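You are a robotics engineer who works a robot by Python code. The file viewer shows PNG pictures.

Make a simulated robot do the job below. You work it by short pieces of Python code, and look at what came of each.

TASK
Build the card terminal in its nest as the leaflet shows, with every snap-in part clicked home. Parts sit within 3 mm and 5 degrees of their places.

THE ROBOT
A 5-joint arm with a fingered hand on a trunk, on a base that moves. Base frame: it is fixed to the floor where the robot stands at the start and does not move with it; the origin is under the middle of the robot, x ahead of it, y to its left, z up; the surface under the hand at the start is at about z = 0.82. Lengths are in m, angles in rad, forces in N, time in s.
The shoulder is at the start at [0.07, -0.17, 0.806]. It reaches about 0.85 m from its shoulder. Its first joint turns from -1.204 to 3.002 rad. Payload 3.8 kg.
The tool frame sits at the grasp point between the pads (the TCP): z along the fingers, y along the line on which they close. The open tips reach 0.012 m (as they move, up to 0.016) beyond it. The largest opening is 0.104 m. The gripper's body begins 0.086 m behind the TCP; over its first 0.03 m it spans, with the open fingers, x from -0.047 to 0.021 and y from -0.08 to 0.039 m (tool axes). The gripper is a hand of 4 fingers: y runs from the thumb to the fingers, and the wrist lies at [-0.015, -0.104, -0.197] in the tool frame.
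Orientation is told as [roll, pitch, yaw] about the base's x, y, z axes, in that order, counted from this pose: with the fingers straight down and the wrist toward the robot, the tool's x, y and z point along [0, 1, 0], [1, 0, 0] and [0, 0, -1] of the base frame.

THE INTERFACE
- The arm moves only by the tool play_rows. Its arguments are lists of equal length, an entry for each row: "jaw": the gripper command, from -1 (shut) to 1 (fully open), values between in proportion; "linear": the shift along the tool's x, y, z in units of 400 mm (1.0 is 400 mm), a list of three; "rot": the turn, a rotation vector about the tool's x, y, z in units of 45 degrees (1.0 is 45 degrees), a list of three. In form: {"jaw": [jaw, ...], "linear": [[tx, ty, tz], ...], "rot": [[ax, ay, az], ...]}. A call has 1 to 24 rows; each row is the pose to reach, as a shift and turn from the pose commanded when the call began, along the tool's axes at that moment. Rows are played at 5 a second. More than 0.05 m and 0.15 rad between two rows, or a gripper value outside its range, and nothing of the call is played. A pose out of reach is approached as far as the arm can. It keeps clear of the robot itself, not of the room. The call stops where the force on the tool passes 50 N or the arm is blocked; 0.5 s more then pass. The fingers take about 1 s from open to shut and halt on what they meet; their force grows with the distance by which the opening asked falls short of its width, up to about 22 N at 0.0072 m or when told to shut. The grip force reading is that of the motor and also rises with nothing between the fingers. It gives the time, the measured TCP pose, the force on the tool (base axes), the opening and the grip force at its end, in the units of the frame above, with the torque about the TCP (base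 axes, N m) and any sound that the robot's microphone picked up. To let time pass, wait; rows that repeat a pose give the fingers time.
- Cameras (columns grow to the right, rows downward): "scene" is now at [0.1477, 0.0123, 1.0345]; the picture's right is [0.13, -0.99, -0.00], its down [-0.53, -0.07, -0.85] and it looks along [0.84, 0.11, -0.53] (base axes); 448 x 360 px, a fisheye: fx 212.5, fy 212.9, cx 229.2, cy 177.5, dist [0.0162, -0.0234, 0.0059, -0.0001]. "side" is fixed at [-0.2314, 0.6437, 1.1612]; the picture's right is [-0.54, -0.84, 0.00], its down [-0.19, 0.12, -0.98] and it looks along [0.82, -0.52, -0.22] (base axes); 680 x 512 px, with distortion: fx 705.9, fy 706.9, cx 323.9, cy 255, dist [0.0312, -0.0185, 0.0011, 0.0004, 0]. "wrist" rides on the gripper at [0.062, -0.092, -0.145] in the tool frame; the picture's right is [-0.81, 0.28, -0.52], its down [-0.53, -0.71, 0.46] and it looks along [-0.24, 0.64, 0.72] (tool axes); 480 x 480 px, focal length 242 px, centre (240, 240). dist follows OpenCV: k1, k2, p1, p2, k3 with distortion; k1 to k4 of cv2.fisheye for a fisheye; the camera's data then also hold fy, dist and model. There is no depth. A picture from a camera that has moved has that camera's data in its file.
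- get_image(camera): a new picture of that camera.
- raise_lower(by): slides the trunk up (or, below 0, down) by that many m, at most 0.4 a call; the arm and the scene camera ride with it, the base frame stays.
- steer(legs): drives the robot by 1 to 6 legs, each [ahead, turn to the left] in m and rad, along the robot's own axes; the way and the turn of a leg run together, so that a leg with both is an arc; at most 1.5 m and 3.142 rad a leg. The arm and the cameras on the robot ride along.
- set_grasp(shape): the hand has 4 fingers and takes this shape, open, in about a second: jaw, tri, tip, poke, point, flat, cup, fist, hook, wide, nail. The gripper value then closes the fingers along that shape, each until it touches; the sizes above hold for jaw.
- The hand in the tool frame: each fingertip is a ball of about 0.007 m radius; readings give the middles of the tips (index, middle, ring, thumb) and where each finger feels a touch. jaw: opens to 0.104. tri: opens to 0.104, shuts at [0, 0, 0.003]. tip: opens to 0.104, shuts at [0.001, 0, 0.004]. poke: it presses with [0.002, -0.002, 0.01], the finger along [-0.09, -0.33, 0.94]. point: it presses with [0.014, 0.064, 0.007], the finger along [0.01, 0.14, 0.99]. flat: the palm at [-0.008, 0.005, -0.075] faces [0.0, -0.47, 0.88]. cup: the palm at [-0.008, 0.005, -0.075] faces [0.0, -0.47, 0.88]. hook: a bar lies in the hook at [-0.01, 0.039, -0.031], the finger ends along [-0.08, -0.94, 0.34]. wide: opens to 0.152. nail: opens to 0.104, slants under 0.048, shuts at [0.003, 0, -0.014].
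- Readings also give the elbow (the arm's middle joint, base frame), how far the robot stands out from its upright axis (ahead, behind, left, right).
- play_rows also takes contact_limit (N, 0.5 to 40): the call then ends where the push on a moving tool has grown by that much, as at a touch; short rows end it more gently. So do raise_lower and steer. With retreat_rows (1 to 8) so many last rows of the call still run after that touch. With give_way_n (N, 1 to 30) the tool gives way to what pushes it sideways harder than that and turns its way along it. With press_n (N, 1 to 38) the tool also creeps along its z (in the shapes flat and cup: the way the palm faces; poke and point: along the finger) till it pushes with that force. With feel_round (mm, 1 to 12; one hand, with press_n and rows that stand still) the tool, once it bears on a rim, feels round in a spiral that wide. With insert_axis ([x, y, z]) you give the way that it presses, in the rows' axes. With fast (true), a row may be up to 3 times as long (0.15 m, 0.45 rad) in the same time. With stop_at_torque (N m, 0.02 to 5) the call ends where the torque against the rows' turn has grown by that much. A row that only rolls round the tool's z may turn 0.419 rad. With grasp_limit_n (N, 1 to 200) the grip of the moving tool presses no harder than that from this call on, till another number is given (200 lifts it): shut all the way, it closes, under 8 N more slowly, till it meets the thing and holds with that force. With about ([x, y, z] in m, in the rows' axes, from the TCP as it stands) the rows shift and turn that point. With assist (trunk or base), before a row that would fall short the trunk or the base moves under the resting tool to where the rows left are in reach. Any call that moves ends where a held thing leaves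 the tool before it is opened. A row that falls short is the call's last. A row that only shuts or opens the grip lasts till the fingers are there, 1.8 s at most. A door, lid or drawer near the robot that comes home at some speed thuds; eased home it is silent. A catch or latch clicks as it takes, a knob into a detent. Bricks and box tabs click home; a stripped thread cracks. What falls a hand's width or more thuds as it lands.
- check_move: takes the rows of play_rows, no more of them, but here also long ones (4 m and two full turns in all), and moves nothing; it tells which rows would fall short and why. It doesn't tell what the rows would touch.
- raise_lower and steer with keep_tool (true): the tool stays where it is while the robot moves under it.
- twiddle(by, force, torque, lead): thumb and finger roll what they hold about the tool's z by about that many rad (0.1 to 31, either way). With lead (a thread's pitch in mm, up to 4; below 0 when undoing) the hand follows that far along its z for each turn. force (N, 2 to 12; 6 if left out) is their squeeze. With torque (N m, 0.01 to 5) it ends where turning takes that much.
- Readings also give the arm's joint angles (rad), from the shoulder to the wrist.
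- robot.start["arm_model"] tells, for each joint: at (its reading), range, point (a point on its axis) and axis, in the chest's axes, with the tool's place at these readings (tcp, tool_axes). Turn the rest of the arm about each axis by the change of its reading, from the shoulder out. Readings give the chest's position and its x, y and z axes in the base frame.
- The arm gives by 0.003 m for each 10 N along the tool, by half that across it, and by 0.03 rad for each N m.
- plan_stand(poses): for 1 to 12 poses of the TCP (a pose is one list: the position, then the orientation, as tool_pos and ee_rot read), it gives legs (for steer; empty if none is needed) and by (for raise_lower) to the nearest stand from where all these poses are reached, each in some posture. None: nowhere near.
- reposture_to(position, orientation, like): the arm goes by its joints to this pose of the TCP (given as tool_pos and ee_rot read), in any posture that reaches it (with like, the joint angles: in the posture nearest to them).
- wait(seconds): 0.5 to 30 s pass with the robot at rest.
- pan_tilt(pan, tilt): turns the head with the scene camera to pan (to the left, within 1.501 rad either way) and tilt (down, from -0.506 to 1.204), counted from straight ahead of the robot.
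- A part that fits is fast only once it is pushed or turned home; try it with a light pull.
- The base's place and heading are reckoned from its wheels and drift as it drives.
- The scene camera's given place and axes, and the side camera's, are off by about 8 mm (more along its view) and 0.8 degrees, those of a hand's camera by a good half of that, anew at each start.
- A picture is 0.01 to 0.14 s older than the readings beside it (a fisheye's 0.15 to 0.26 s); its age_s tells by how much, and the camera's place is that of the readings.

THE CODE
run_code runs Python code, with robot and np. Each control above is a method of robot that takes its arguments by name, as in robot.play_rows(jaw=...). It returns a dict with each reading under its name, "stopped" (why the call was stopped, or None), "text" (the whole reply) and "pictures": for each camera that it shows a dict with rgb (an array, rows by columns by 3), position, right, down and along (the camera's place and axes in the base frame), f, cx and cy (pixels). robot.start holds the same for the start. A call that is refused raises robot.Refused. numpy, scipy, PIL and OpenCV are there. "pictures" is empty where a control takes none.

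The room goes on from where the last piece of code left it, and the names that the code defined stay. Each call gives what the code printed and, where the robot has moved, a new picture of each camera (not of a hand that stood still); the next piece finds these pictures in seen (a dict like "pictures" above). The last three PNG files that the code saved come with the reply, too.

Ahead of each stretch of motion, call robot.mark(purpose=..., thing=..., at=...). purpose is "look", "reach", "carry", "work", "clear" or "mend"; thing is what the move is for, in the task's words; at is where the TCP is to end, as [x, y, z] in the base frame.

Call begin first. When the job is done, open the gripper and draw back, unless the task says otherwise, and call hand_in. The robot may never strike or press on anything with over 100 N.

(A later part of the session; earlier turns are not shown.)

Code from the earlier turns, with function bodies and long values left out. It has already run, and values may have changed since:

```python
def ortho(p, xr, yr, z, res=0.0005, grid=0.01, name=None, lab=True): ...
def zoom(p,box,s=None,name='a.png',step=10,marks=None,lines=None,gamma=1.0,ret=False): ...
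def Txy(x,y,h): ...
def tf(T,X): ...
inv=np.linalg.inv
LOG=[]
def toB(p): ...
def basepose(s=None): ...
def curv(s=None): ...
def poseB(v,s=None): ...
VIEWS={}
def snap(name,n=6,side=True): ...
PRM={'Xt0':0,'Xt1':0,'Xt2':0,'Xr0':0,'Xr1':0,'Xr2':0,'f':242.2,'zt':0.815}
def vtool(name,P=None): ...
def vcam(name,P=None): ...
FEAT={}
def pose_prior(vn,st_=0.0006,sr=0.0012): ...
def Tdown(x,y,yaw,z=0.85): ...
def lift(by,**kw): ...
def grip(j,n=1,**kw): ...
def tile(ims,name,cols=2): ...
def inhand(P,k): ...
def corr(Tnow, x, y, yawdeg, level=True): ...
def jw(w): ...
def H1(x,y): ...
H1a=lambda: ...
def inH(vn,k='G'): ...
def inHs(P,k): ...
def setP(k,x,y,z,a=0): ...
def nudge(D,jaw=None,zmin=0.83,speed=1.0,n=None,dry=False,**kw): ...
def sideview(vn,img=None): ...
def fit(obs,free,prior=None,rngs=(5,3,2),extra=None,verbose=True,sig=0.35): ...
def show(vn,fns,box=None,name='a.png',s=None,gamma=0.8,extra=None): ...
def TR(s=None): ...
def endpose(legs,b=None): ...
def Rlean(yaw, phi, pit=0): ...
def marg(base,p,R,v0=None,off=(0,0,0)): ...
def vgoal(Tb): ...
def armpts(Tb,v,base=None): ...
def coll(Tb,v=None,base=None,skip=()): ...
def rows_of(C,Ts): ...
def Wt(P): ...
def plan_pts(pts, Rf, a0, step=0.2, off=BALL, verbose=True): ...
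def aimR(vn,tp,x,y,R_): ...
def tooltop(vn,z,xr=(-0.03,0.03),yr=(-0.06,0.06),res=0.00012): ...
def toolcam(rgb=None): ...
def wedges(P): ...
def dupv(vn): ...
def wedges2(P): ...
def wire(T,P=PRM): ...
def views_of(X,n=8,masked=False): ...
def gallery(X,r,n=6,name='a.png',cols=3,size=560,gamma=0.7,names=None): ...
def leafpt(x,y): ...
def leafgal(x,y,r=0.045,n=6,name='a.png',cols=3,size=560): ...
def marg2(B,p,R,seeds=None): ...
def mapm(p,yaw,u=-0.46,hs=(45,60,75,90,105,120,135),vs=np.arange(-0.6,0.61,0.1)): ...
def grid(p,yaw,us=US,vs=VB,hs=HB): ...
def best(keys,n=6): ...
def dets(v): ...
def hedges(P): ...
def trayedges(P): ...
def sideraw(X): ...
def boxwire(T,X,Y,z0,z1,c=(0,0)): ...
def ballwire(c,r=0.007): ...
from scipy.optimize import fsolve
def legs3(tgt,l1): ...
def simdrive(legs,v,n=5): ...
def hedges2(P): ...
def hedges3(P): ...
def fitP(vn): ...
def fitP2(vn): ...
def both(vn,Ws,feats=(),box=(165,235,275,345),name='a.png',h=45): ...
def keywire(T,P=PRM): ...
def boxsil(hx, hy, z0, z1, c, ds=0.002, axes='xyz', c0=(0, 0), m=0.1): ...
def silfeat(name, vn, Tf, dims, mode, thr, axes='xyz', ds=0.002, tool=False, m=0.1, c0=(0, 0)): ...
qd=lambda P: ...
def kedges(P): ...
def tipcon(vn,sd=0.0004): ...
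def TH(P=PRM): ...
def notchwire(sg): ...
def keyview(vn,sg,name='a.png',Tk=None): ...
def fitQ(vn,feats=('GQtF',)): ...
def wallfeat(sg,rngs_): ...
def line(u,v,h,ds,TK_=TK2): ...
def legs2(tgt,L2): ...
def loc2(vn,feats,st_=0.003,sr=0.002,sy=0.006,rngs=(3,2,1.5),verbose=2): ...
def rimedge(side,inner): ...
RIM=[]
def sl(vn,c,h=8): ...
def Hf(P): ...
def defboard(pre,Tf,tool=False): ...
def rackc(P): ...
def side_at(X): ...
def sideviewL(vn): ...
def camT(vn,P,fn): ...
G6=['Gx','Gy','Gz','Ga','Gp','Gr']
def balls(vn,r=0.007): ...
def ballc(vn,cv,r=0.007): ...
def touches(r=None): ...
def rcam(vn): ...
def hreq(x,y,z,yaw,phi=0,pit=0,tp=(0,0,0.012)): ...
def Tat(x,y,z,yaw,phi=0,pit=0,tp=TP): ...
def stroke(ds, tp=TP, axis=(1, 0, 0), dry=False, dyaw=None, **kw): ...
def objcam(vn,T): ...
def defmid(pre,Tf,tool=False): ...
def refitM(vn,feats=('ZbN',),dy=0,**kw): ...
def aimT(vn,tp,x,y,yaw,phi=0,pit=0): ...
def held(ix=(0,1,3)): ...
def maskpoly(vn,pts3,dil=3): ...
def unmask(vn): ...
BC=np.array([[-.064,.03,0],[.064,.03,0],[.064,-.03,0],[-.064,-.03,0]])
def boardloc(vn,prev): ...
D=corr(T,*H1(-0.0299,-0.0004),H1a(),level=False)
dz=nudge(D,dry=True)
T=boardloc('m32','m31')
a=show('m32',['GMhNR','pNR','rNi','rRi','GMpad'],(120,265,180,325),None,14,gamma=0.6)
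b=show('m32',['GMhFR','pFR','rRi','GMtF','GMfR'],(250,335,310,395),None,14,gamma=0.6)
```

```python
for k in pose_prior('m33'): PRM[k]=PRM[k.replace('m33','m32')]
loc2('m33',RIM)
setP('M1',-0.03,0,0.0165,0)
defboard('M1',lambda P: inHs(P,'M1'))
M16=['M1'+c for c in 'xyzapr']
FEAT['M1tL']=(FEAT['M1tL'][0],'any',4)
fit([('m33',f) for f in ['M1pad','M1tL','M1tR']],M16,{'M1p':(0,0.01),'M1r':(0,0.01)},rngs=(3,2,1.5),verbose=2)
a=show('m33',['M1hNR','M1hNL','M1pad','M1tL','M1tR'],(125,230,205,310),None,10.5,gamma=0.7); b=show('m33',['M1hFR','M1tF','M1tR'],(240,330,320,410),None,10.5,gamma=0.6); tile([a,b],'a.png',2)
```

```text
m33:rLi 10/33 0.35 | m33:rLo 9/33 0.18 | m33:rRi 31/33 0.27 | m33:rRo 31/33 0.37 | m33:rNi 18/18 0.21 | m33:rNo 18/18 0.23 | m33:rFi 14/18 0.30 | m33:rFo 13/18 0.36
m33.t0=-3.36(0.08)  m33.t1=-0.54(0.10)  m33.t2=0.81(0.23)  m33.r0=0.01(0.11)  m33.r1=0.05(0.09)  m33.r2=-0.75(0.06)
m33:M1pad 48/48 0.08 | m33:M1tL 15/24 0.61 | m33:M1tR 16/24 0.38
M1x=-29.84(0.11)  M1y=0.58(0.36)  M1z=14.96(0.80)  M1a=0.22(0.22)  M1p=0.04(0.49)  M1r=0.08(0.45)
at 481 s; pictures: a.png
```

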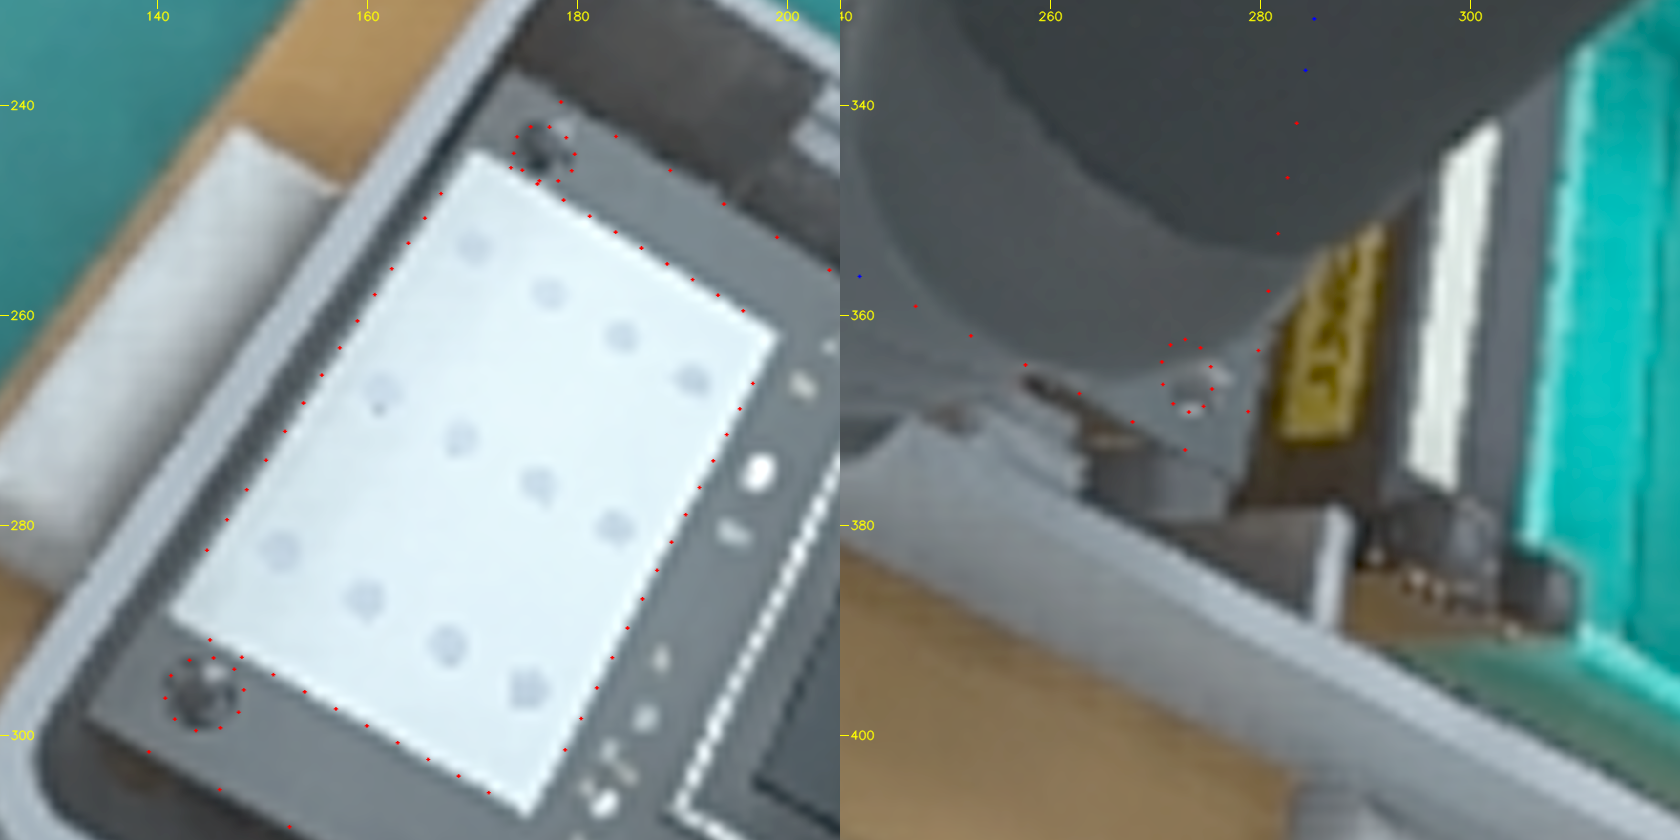

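```python
robot.mark(purpose='work',thing='main board',at=list(toB([-0.032,0.0,0.863])))
lift(0.003)
grip(-1,n=2,grasp_limit_n=14)
r=lift(-0.012,contact_limit=14); print(r['text'].split('\n')[-2:])
```

```text
t 481.9 stop None | tcp [-28.4   4.1 870.4] rpy [ 0.06 -0.11 91.23] | F [-0.1, -1.3, 0.4] M [0.0, 0.02, -0.01] | w 0.0658 gf 0.0 | base [-730.3   19.4] 46.53 chest 1.1417
t 484.8 stop None | tcp [-28.9   4.  870. ] rpy [ 0.23 -0.11 91.29] | F [0.1, -0.2, 1.8] M [0.0, -0.01, 0.01] | w 0.0 gf 14.6 | base [-730.3   19.5] 46.53 chest 1.1417
   >> mean force: [0.08, -0.07, 0.08]
   >> joints allow a turn about the tool's z of: [0.0, 0.0]
   tips [[0.0073, 0.0023, 0.004], [-0.0092, 0.0022, 0.0031], [-0.0257, -0.0067, -0.0575], [0.0002, -0.0053, 0.0029]]
t 486.1 stop None | tcp [-29.1   3.1 860.3] rpy [ 0.    0.06 91.23] | F [-0.1, 0.4, 2.3] M [0.0, 0.04, -0.01] | w 0.0 gf 13.7 | base [-730.3   19.4] 46.54 chest 1.1324
['chest axes: [[0.4183, 0.9083, 0.0004], [-0.9083, 0.4183, -0.0002], [-0.0003, -0.0003, 1.0]]', 'head pan, tilt: [-0.852, 1.051]']
at 486 s; pictures: scene, wrist, side
```

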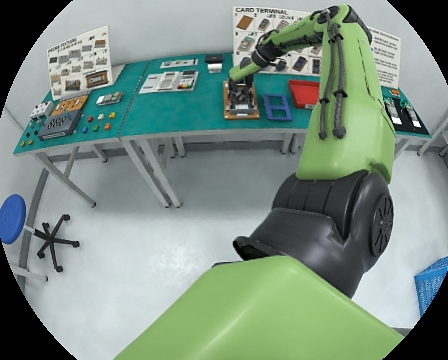

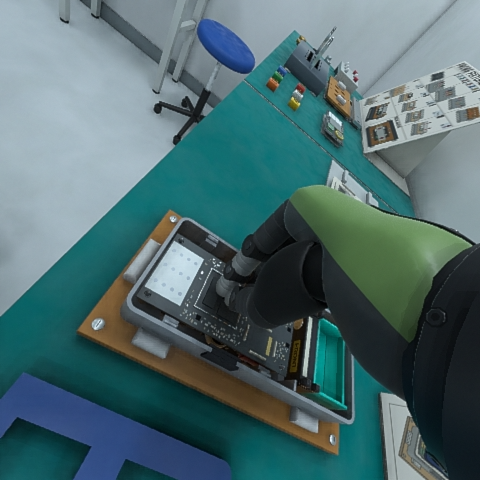

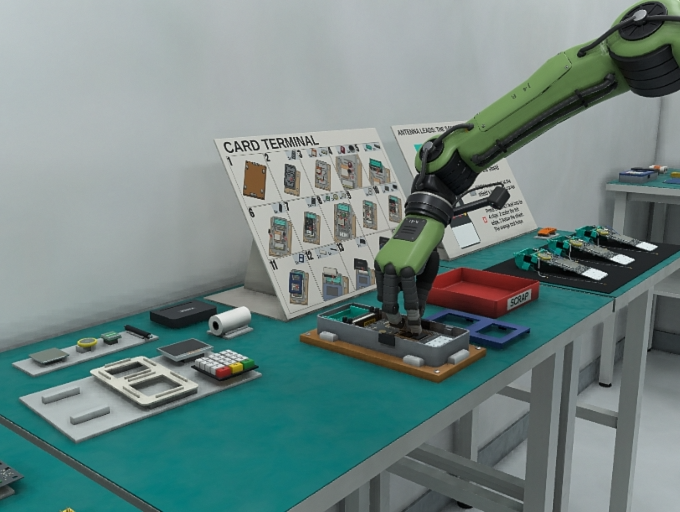

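```python
r=lift(-0.008,contact_limit=14); print([l for l in r['text'].split('\n') if 'heard' in l or 'stopped' in l])
```

```text
t 487.4 stop the force on the tool changed by as much as was asked; the commanded pose is now the measured one | tcp [-26.6   4.2 860.4] rpy [ 0.11 -0.06 91.23] | F [1.5, -0.1, 4.1] M [-0.01, 0.03, 0.0] | w 0.0 gf 14.2 | base [-730.3   19.5] 46.53 chest 1.1246
   >> stopped: the force on the tool changed by as much as was asked; the commanded pose is now the measured one
['stopped: the force on the tool changed by as much as was asked; the commanded pose is now the measured one']
at 488 s; pictures: scene, wrist, side
```

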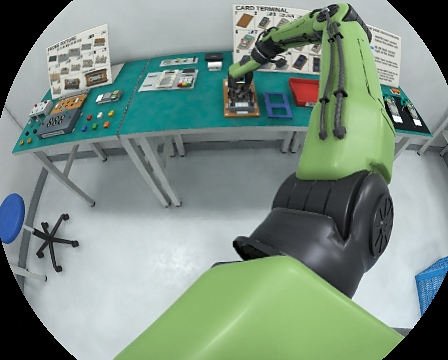

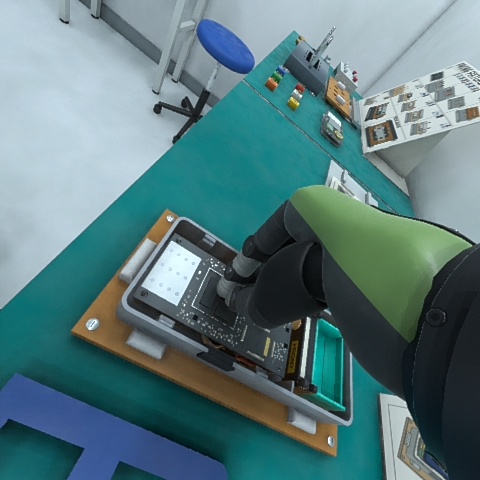

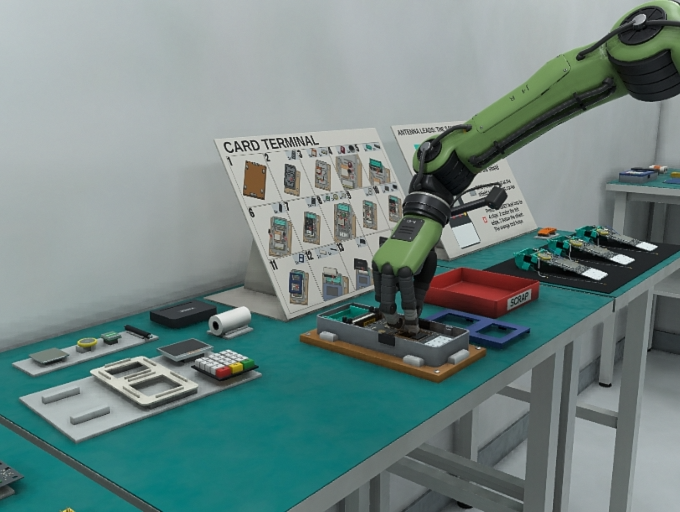

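```python
for i,(k,d) in enumerate(LOG):
    t=d.get('text','')
    if 'snap' in t:
        p=LOG[i-1][1]; print(i,k,d['time'],'F',d['ft_force'],'z',d['tool_pos'][2],'prev z',p['tool_pos'][2],'prevF',p['ft_force'],'|',[l for l in t.split('\n') if 'heard' in l or 'stopped' in l])
leafgal(0.21,0.135,name='a.png')
```

```text
34 trunk 81.1 F [1.2, -1.3, 4.2] z 0.856 prev z 0.8638 prevF [0.4, -0.3, 0.1] | ['heard: snap', 'stopped: the force on the tool changed by as much as was asked; the commanded pose is now the measured one']
65 trunk 148.5 F [-2.7, -1.3, 22.0] z 0.8523 prev z 0.8523 prevF [-0.2, 0.8, 0.1] | ['heard: snap', 'stopped: the force on the tool changed by as much as was asked; the commanded pose is now the measured one']
92 trunk 198.8 F [-1.2, -1.8, 8.0] z 0.856 prev z 0.8599 prevF [0.2, -0.4, 0.7] | ['heard: snap', 'stopped: the force on the tool changed by as much as was asked; the commanded pose is now the measured one']
119 trunk 245.8 F [-0.5, 0.0, 3.5] z 0.8517 prev z 0.862 prevF [0.1, -0.7, 0.2] | ['heard: snap', 'stopped: the force on the tool changed by as much as was asked; the commanded pose is now the measured one']
133 trunk 269.8 F [0.8, 0.7, 0.3] z 0.8498 prev z 0.855 prevF [0.1, 0.2, 0.1] | ['heard: snap', 'stopped: the force on the tool changed by as much as was asked; the commanded pose is now the measured one']
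157 trunk 311.6 F [-0.1, -0.1, 2.3] z 0.8644 prev z 0.8691 prevF [-0.1, 0.5, -0.6] | ['heard: snap', 'stopped: the force on the tool changed by as much as was asked; the commanded pose is now the measured one']
(0.159, 'c4', array([224.,  32.]), array([195.,  49., -56.]))
(0.159, 'c6', array([237.,  21.]), array([204.,  50., -45.]))
(0.16, 'c5', array([227.,  25.]), array([202.,  50., -49.]))
(0.16, 'c7', array([235.,  23.]), array([204.,  51., -46.]))
(0.163, 'f6', array([425.,  62.]), array([227., -36., -55.]))
(0.172, 'c3', array([212.,  62.]), array([194.,  48., -76.]))
at 488 s; pictures: a.png
```

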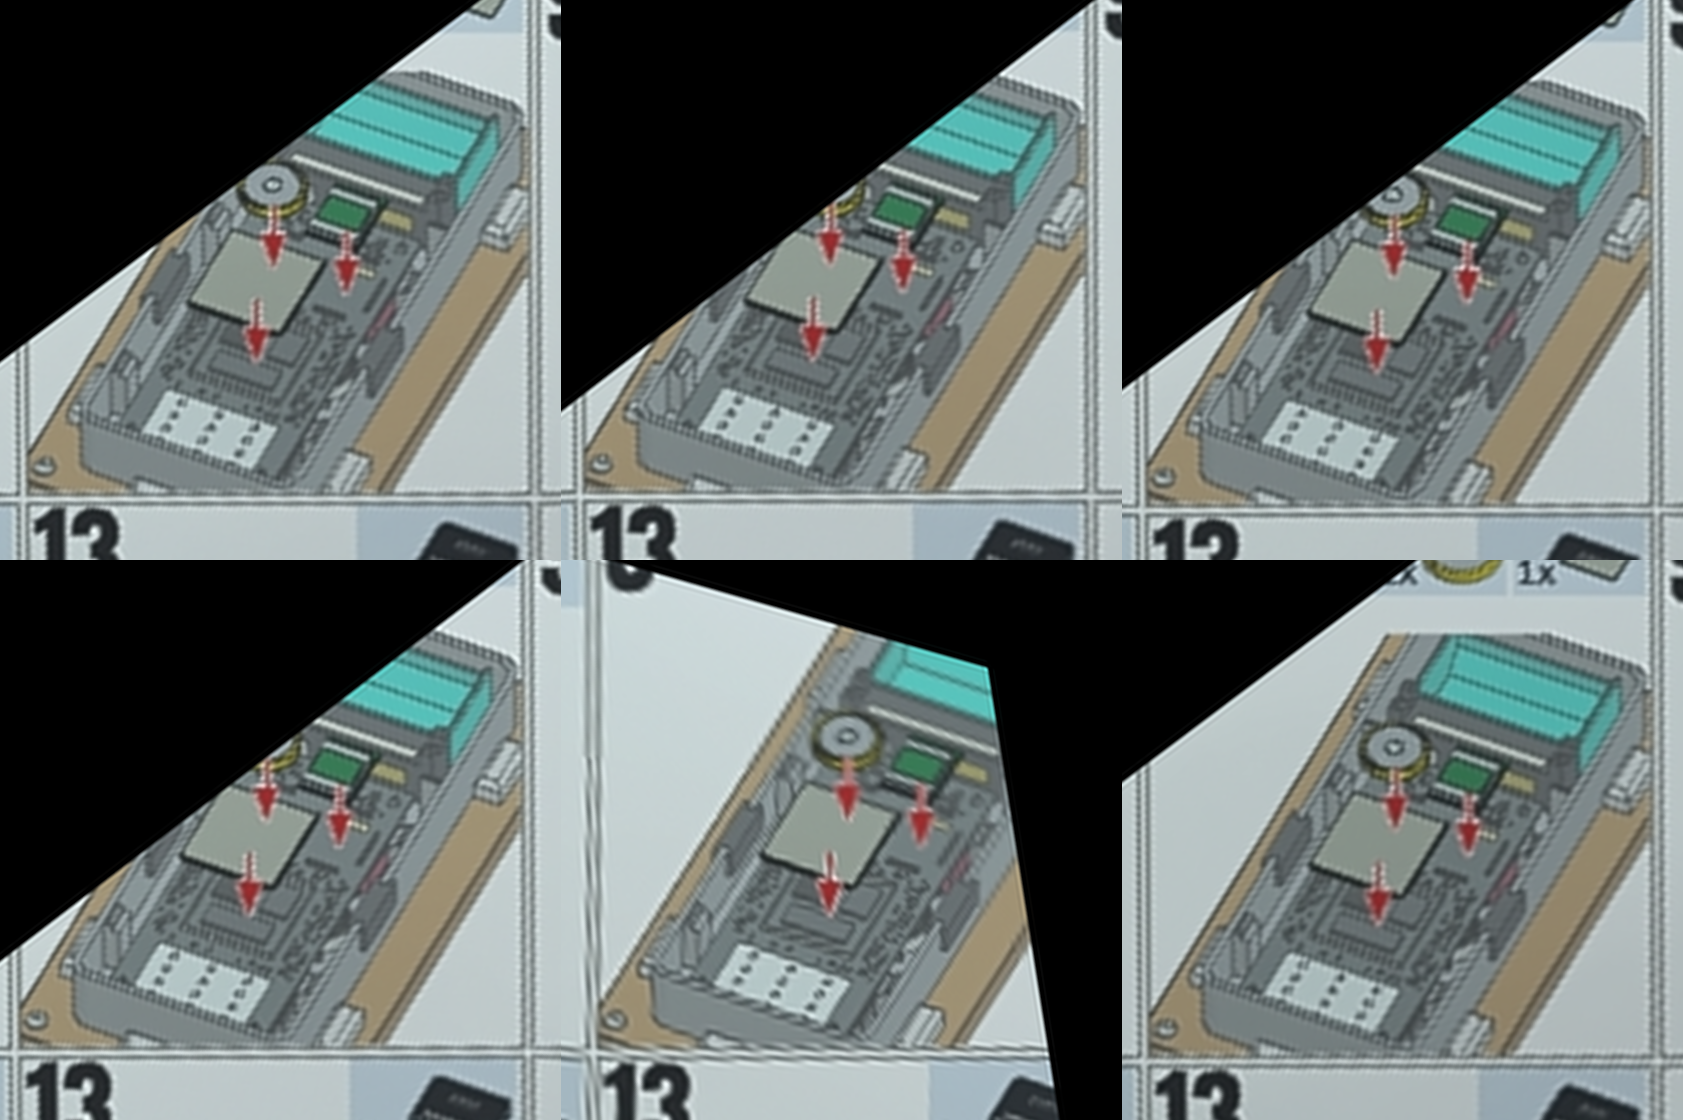

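```python
r=lift(-0.009,contact_limit=21); print([l for l in r['text'].split('\n') if 'heard' in l or 'stopped' in l])
```

```text
t 489.0 stop None | tcp [-27.8   4.6 859.7] rpy [-0.46 -0.11 91.06] | F [-0.7, -0.6, 21.5] M [-0.03, 0.09, -0.04] | w 0.0 gf 14.4 | base [-730.4   19.7] 46.52 chest 1.1204
   >> touch: [[0.0054, 0.0025, 0.008], -, -, -]
[]
at 489 s; pictures: scene, wrist, side
```

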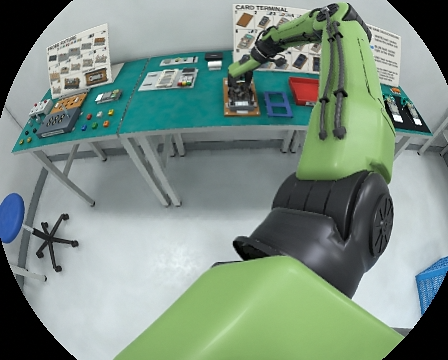

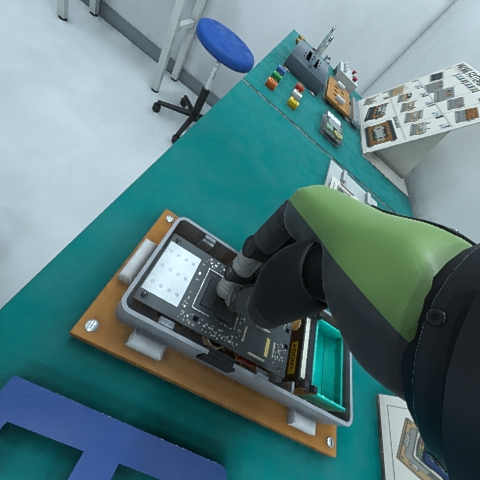

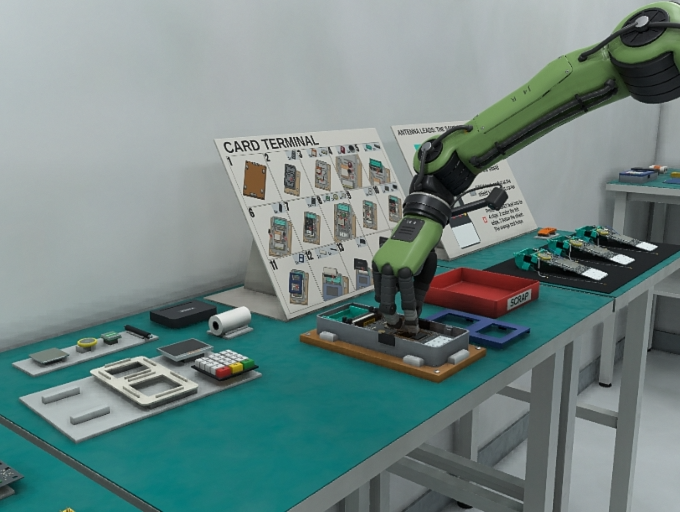

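```python
robot.mark(purpose='clear',thing='main board',at=list(toB([-0.03,0.0,0.92])))
lift(0.06)
snap('n0',n=4); sideview('n0'); sideviewL('n0')
gallery(np.array([0.298,0.235,0.833]),0.025,6,'a.png'); gallery(np.array([0.30,0.271,0.833]),0.025,6,'b.png'); gallery(np.array([0.299,0.32,0.833]),0.03,6,'c.png')
```

```text
t 490.4 stop None | tcp [-27.2   3.1 907.8] rpy [-0.    0.06 91.06] | F [0.3, -0.1, 0.7] M [-0.02, 0.0, 0.02] | w 0.0 gf 14.1 | base [-730.3   19.7] 46.51 chest 1.1782
(0.182, 'm15', array([346., 457.]), array([ 197.,   33., -163.]))
(0.193, 'm14', array([328., 454.]), array([ 196.,   33., -179.]))
(0.267, 'm13', array([269., 430.]), array([ 196.,   53., -274.]))
(0.287, 'd4', array([245., 108.]), array([ 278.,  110., -132.]))
(0.287, 'm1', array([305., 362.]), array([ 211.,   99., -234.]))
(0.294, 'i5', array([76., 64.]), array([ 334.,  160., -186.]))
(0.197, 'm16', array([342., 437.]), array([ 201.,   24., -175.]))
(0.208, 'm15', array([345., 403.]), array([ 199.,   69., -163.]))
(0.219, 'm14', array([329., 403.]), array([ 198.,   69., -179.]))
(0.283, 'i5', array([45., 41.]), array([ 336.,  196., -186.]))
(0.289, 'd4', array([226.,  86.]), array([ 280.,  146., -132.]))
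(0.29, 'i6', array([75., 33.]), array([ 345.,  201., -157.]))
(0.178, 'm25', array([366., 458.]), array([ 204.,   34., -153.]))
(0.179, 'm9', array([370., 455.]), array([ 205.,   45., -151.]))
(0.179, 'm10', array([371., 455.]), array([ 205.,   45., -151.]))
(0.181, 'm26', array([361., 458.]), array([ 204.,   34., -158.]))
(0.181, 'm27', array([361., 458.]), array([ 204.,   34., -157.]))
(0.181, 'm28', array([361., 458.]), array([ 204.,   34., -157.]))
at 490 s; pictures: scene, wrist, side, a.png, b.png, c.png
```

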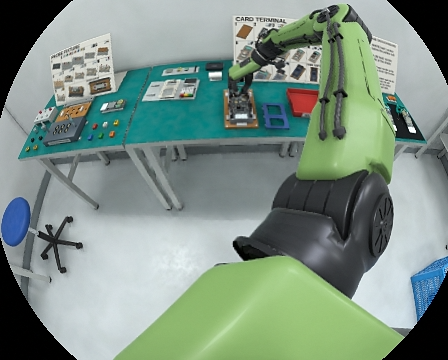

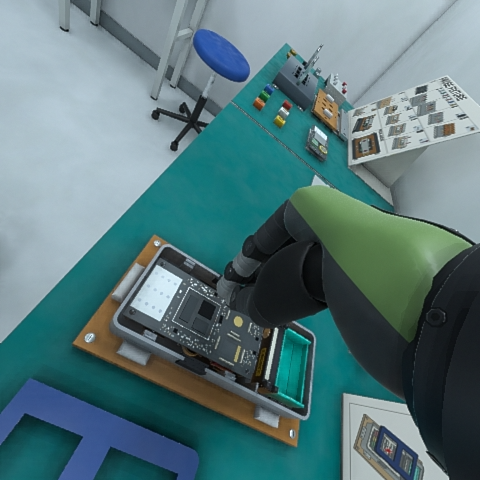

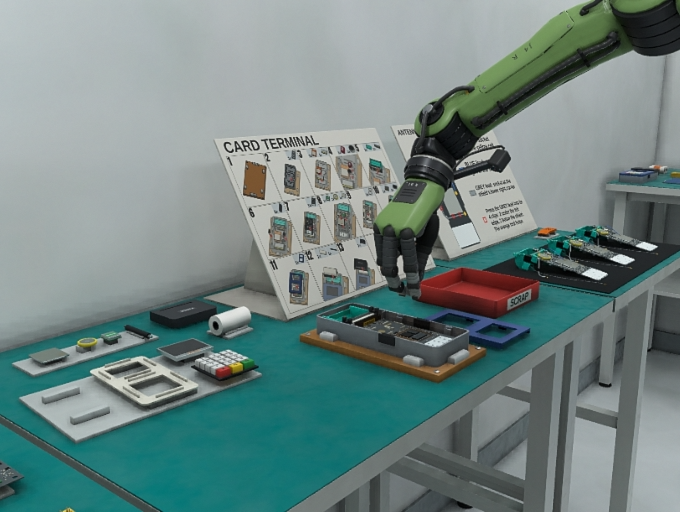

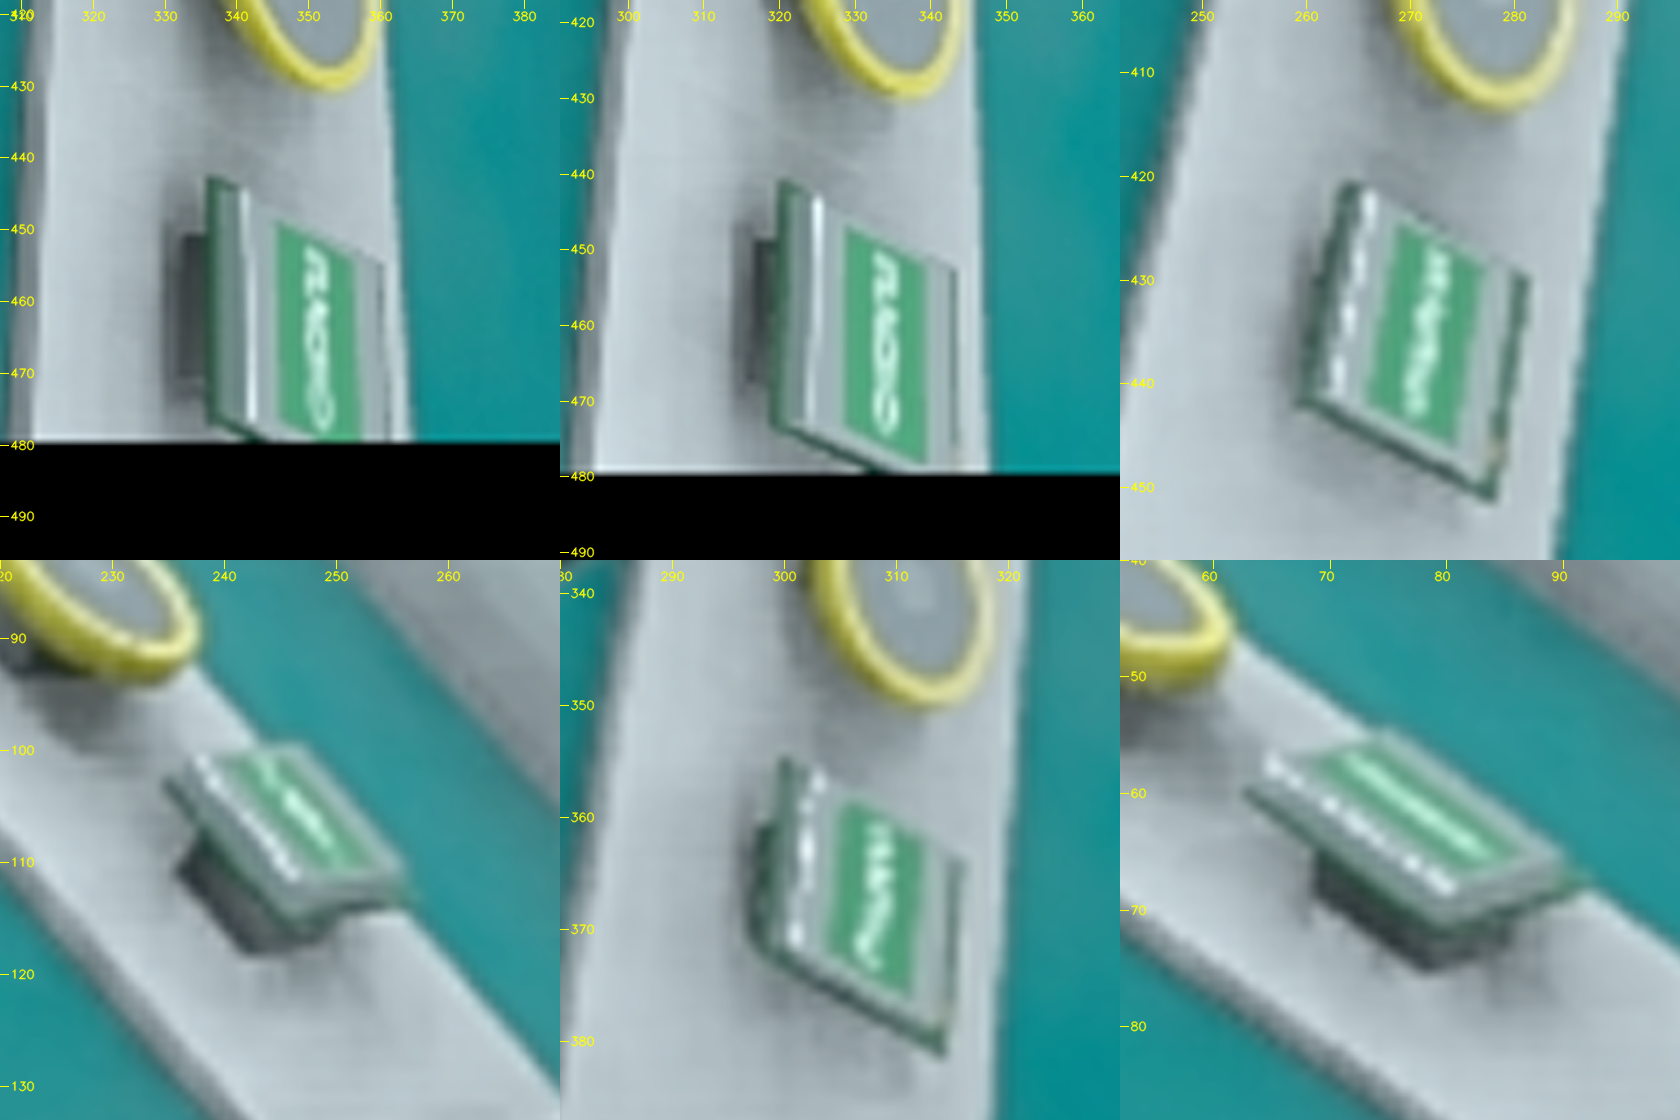

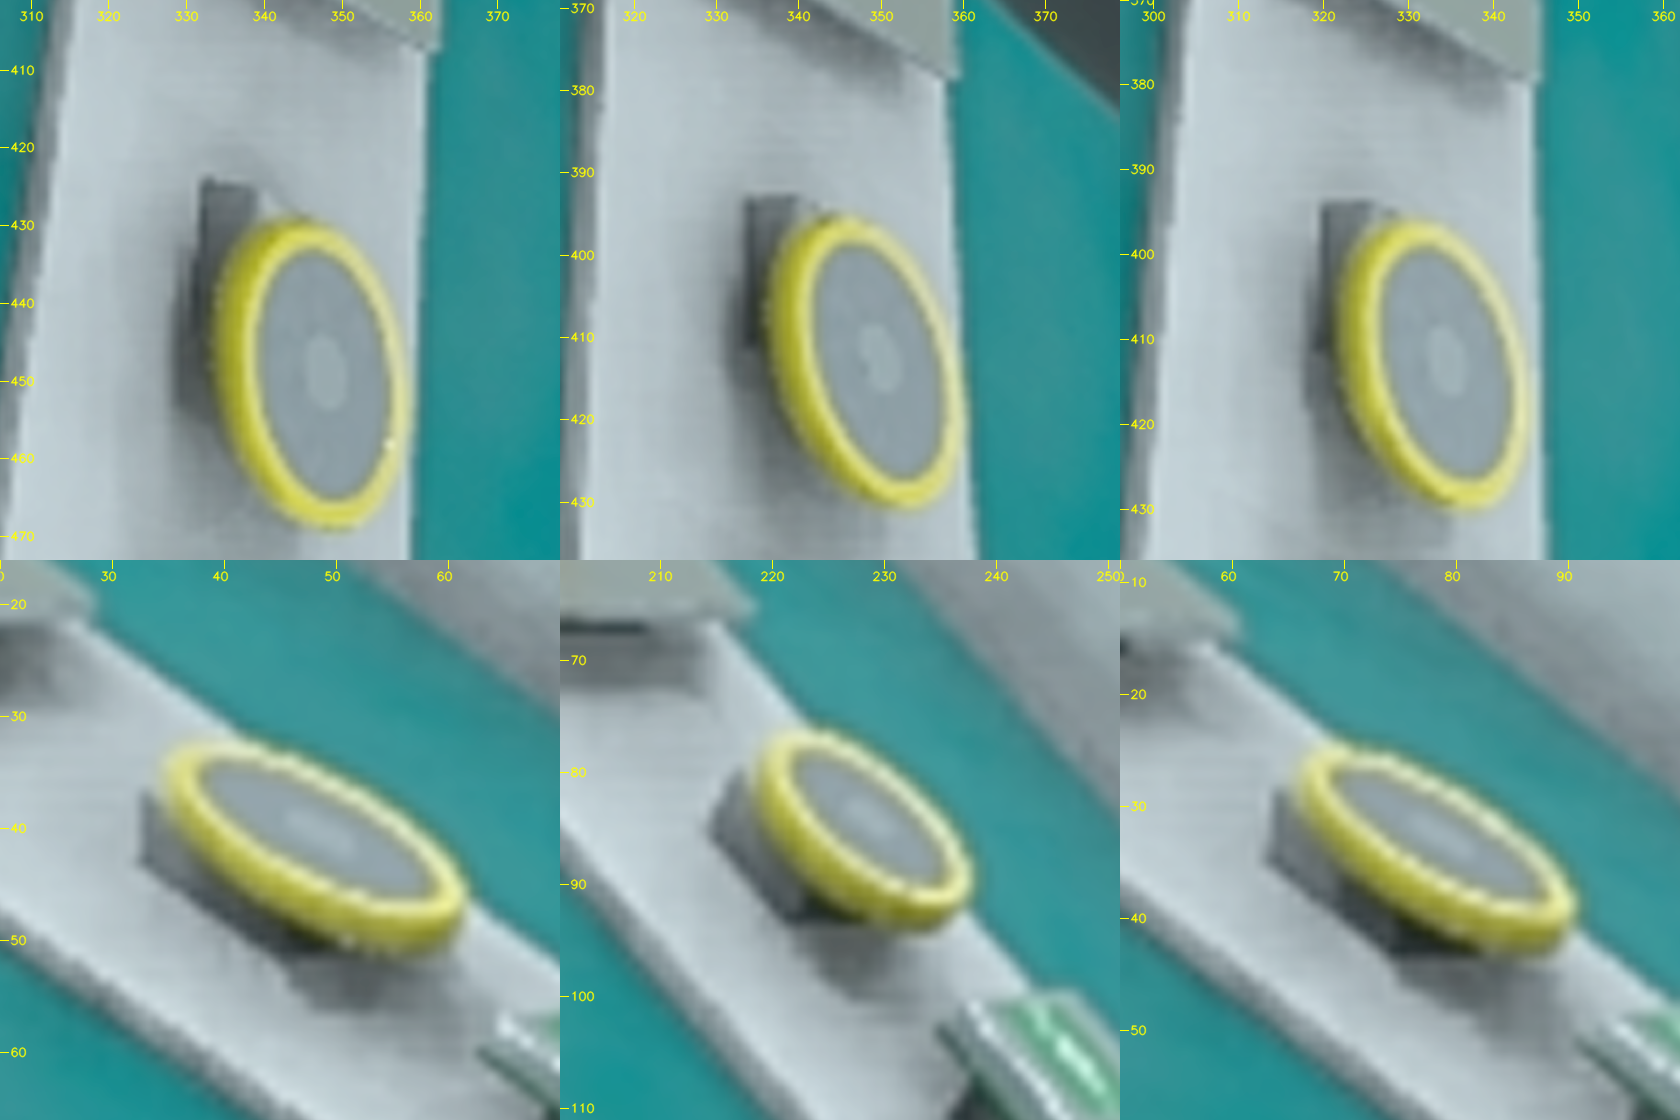

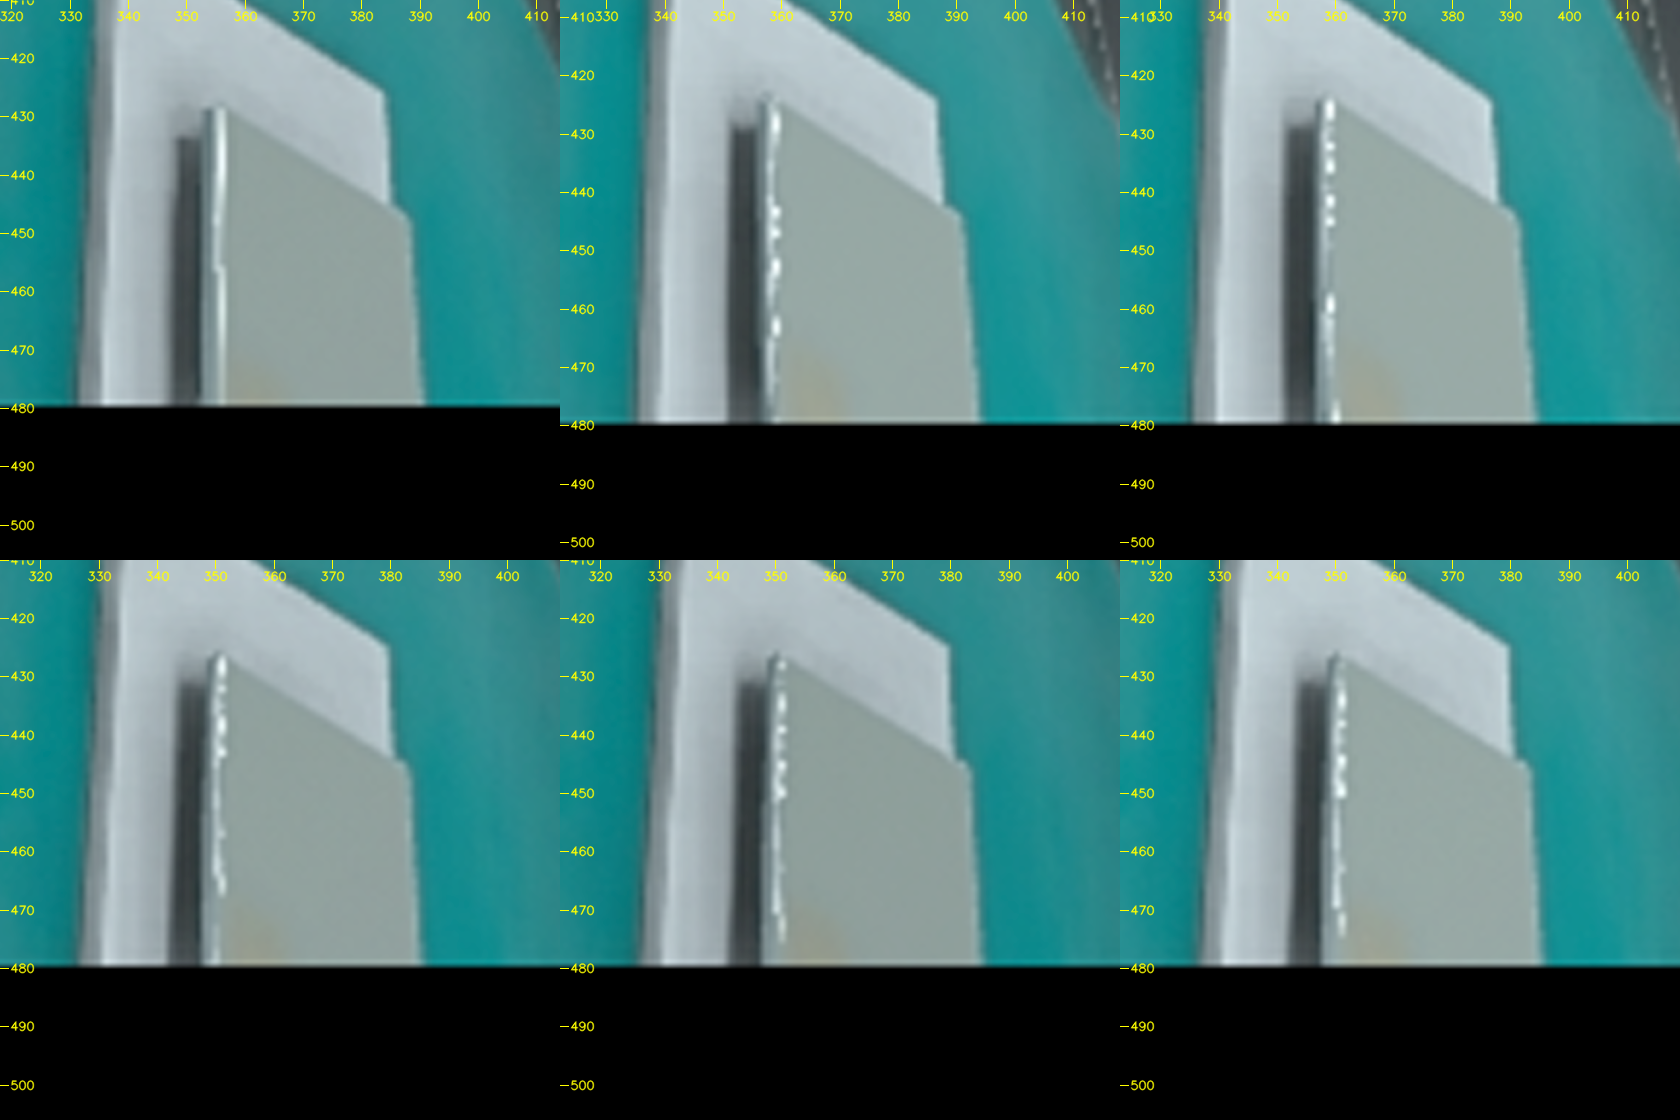

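```python
PICK={'radio':(0.301,0.232),'coin':(0.302,0.268),'shield':(0.302,0.32)}
R88=Rlean(88,0); R90=Rlean(89.6,0); res=[]
for H in range(48,92,6):
  for u in (-0.42,-0.44,-0.46):
    for v_ in np.arange(0.08,0.30,0.03):
        if np.hypot(u+0.08,v_-0.39)<0.39: continue
        ms_=[marg((u,v_,H),(*p,0.836),R88) for p in PICK.values()]
        if min(m for m,_ in ms_)<0.15: continue
        best=None
        for d in np.arange(0.15,0.56,0.04):
            e=(u-d*np.cos(np.radians(H)),v_-d*np.sin(np.radians(H)),H)
            m,vv=marg(e,(0,0,0.86),R90)
            if m>0 and (best is None or min(m,0.33)-0.2*d>best[0]): best=(min(m,0.33)-0.2*d,m,d,vv,e)
        if best: res.append((min(min(m for m,_ in ms_),best[1]),H,u,v_,[round(m,2) for m,_ in ms_],[round(x[5],2) for _,x in ms_],round(best[1],2),round(best[2],2),round(best[3][5],2),np.round(best[4][:2],2)))
res.sort(key=lambda r:-r[0])
for r in res[:25]: print('%.2f H%d (%.2f,%.2f)'%r[:4],*[np.array(x).tolist() if not np.isscalar(x) else x for x in r[4:]])
print(basepose())
```

```text
0.34 H66 (-0.42,0.17) [0.34, 0.34, 0.34] [1.21, 1.19, 1.16] 0.37 0.27 1.35 [-0.53, -0.08]
0.33 H72 (-0.42,0.17) [0.33, 0.34, 0.34] [1.23, 1.22, 1.2] 0.36 0.31 1.36 [-0.52, -0.12]
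0.33 H72 (-0.42,0.14) [0.34, 0.34, 0.33] [1.23, 1.21, 1.18] 0.34 0.27 1.37 [-0.5, -0.12]
0.33 H78 (-0.42,0.14) [0.34, 0.34, 0.33] [1.25, 1.24, 1.22] 0.41 0.35 1.35 [-0.49, -0.2]
0.33 H60 (-0.42,0.17) [0.34, 0.34, 0.33] [1.17, 1.14, 1.1] 0.34 0.23 1.34 [-0.54, -0.03]
0.33 H66 (-0.42,0.14) [0.34, 0.34, 0.33] [1.19, 1.17, 1.13] 0.35 0.23 1.36 [-0.51, -0.07]
0.33 H84 (-0.42,0.14) [0.33, 0.33, 0.33] [1.27, 1.26, 1.24] 0.39 0.39 1.35 [-0.46, -0.25]
0.33 H78 (-0.42,0.17) [0.33, 0.33, 0.33] [1.26, 1.25, 1.23] 0.33 0.35 1.37 [-0.49, -0.17]
0.32 H78 (-0.42,0.11) [0.34, 0.33, 0.32] [1.24, 1.23, 1.2] 0.38 0.31 1.35 [-0.48, -0.19]
0.32 H72 (-0.42,0.11) [0.34, 0.34, 0.32] [1.21, 1.19, 1.16] 0.41 0.27 1.35 [-0.5, -0.15]
0.32 H84 (-0.42,0.11) [0.33, 0.33, 0.32] [1.26, 1.25, 1.23] 0.36 0.35 1.36 [-0.46, -0.24]
0.32 H84 (-0.42,0.17) [0.32, 0.33, 0.33] [1.27, 1.27, 1.25] 0.41 0.43 1.35 [-0.46, -0.26]
0.31 H66 (-0.42,0.11) [0.34, 0.33, 0.31] [1.18, 1.15, 1.1] 0.33 0.19 1.36 [-0.5, -0.06]
0.31 H78 (-0.42,0.08) [0.34, 0.33, 0.31] [1.23, 1.21, 1.18] 0.36 0.27 1.36 [-0.48, -0.18]
0.31 H84 (-0.42,0.08) [0.33, 0.33, 0.31] [1.25, 1.24, 1.21] 0.33 0.31 1.37 [-0.45, -0.23]
0.31 H60 (-0.42,0.14) [0.34, 0.34, 0.31] [1.15, 1.12, 1.06] 0.39 0.23 1.32 [-0.54, -0.06]
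0.31 H72 (-0.42,0.08) [0.34, 0.33, 0.31] [1.2, 1.17, 1.13] 0.39 0.23 1.35 [-0.49, -0.14]
0.31 H90 (-0.42,0.08) [0.33, 0.32, 0.31] [1.27, 1.26, 1.23] 0.34 0.39 1.34 [-0.42, -0.31]
0.28 H72 (-0.44,0.17) [0.28, 0.28, 0.28] [1.21, 1.19, 1.17] 0.38 0.31 1.36 [-0.54, -0.12]
0.28 H66 (-0.42,0.08) [0.34, 0.33, 0.28] [1.16, 1.13, 1.07] 0.37 0.19 1.35 [-0.5, -0.09]
0.28 H66 (-0.44,0.20) [0.28, 0.28, 0.28] [1.18, 1.17, 1.15] 0.35 0.27 1.36 [-0.55, -0.05]
0.27 H90 (-0.42,0.11) [0.27, 0.32, 0.32] [1.27, 1.27, 1.25] 0.34 0.39 1.36 [-0.42, -0.28]
0.27 H66 (-0.44,0.17) [0.29, 0.28, 0.27] [1.18, 1.16, 1.12] 0.33 0.23 1.37 [-0.53, -0.04]
0.27 H78 (-0.44,0.14) [0.28, 0.28, 0.27] [1.22, 1.21, 1.19] 0.41 0.35 1.35 [-0.51, -0.2]
0.27 H72 (-0.44,0.14) [0.29, 0.29, 0.27] [1.2, 1.18, 1.15] 0.35 0.27 1.36 [-0.52, -0.12]
[-0.7303  0.0197  0.8118]
at 490 s; pictures: none, as the robot has not moved
```

```python
TKc={'radio':((0.301,0.232,0.836),88),'shield':((0.302,0.32,0.836),88),'place':((0,0,0.86),89.6),'mid':((0.149,0.289,0.84),83.5),'keyp':((0.10,0.21,0.84),84.5),'disp':((0.183,0.205,0.84),84.5),'cover':((-0.055,-0.13,0.84),90)}
line(-0.42,0.17,61,[0,-0.05,-0.1,-0.15,-0.2,-0.25,-0.3,-0.35,-0.4],TKc)
```

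```text
line -0.42 0.17 61      radio     shield      place        mid       keyp       disp      cover
 0.00 (-0.42,0.17) leg 0.40  0.34 h1.17  0.33 h1.11  0.00 h1.43  0.44 h1.27  0.37 h1.33  0.43 h1.30      -     
-0.05 (-0.44,0.13) leg 0.45  0.26 h1.11      -       0.07 h1.42  0.45 h1.22  0.44 h1.30  0.43 h1.26      -     
-0.10 (-0.47,0.08) leg 0.50      -           -       0.14 h1.40  0.45 h1.18  0.44 h1.26  0.43 h1.22      -     
-0.15 (-0.49,0.04) leg 0.54      -           -       0.22 h1.39  0.41 h1.11  0.45 h1.22  0.41 h1.17  0.02 h1.40
-0.20 (-0.52,-0.00) leg 0.59      -           -       0.29 h1.36  0.21 h1.02  0.45 h1.17  0.38 h1.10  0.09 h1.39
-0.25 (-0.54,-0.05) leg 0.64      -           -       0.37 h1.33      -       0.38 h1.10      -       0.16 h1.38
-0.30 (-0.57,-0.09) leg 0.68      -           -       0.44 h1.30      -       0.09 h0.99      -       0.23 h1.36
-0.35 (-0.59,-0.14) leg 0.73      -           -       0.44 h1.26      -           -           -       0.31 h1.34
-0.40 (-0.61,-0.18) leg 0.78      -           -       0.44 h1.21      -           -           -       0.38 h1.31
at 490 s; pictures: none, as the robot has not moved
```

```python
def simmin(legs,v,n=8):
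    b=basepose(); Tr=inv(TR())@poseB(v); out=[]; path=[]
    for a,t in legs:
        for s in np.linspace(0,1,n+1)[1:]:
            e=endpose([[a*s,t*s]],b); T_=Txy(e[0],e[1],np.radians(e[2]))@Tr; out.append(coll(T_,v,e)); path.append(T_[:2,3])
        e=endpose([[a,t]],b); b=np.array([e[0],e[1],np.radians(e[2])])
    path=np.array(path); return min(out),round(np.linalg.norm(np.diff(path,axis=0),axis=1).sum(),2),path[::4].round(2).tolist()
vv=curv().copy(); vv[5]=1.225
tg=(-0.415,0.168,61)
for L2 in (0.18,0.25,0.32,0.36):
    x=fsolve(lambda x:(np.array(endpose([[x[0],x[1]],[L2,x[2]]]))-np.array(tg))*[1,1,0.01],[0.1,-0.7,1.0]); lg=[[x[0],x[1]],[L2,x[2]]]; print(np.round(lg,3).tolist(),simmin(lg,vv))
# turn, straight, turn
b=basepose(); a=np.arctan2(tg[1]-b[1],tg[0]-b[0]); lg=[[0,a-b[2]],[np.hypot(tg[1]-b[1],tg[0]-b[0]),0],[0,np.radians(61)-a]]; print(np.round(lg,3).tolist(),simmin(lg,vv))
```

```text
[[0.184, -0.868], [0.18, 1.121]] ((0.0079, 'leaflet', 6), np.float64(1.36), [[-0.02, -0.06], [-0.04, -0.3], [-0.03, -0.39], [0.23, -0.01]])
[[0.117, -0.915], [0.25, 1.168]] ((0.0187, 'wall', 19), np.float64(1.51), [[-0.02, -0.07], [-0.09, -0.34], [-0.1, -0.44], [0.21, -0.05]])
[[0.05, -0.962], [0.32, 1.215]] ((0.0187, 'wall', 19), np.float64(1.67), [[-0.03, -0.08], [-0.13, -0.38], [-0.17, -0.49], [0.19, -0.08]])
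[[0.012, -0.989], [0.36, 1.242]] ((0.0187, 'wall', 19), np.float64(1.76), [[-0.03, -0.08], [-0.16, -0.4], [-0.21, -0.51], [0.18, -0.09]])
[[0.0, -0.372], [0.348, 0.0], [0.0, 0.625]] ((-0.0078, 'leaflet', 5), np.float64(1.02), [[-0.03, -0.03], [-0.05, -0.16], [-0.04, -0.23], [0.12, -0.16], [0.25, -0.05], [0.29, 0.17]])
at 490 s; pictures: none, as the robot has not moved
```

```python
e=(-0.415,0.168,61)
for k,p in PICK.items():
    Tb=Tdown(*p,88,0.836); m,vv_=marg(e,Tb[:3,3],Tb[:3,:3]); P=armpts(Tb,vv_,e); i=(P[:,0]+P[:,3]).argmax(); print(k,coll(Tb,vv_,e,skip=('rack2',)),i,P[i].round(3))
print(endpose([[0.117,-0.915],[0.25,1.168]]),(Txy(-0.415,0.168,np.radians(61))@inv(TR())@poseB(vv))[:3,3])
ortho(vcam('m13'),(0.2,0.46),(0.14,0.42),0.8195,res=0.0003,name='a.png');
```

```text
radio (0.0165, 'mat', 0) 19 [0.312 0.128 1.033 0.055]
coin (0.0165, 'mat', 0) 19 [0.313 0.164 1.033 0.055]
shield (0.0165, 'mat', 0) 19 [0.313 0.216 1.033 0.055]
(np.float64(-0.415107028662459), np.float64(0.16803281390872957), np.float64(61.00684133888965)) [0.2686 0.3286 0.9561]
at 490 s; pictures: a.png
```

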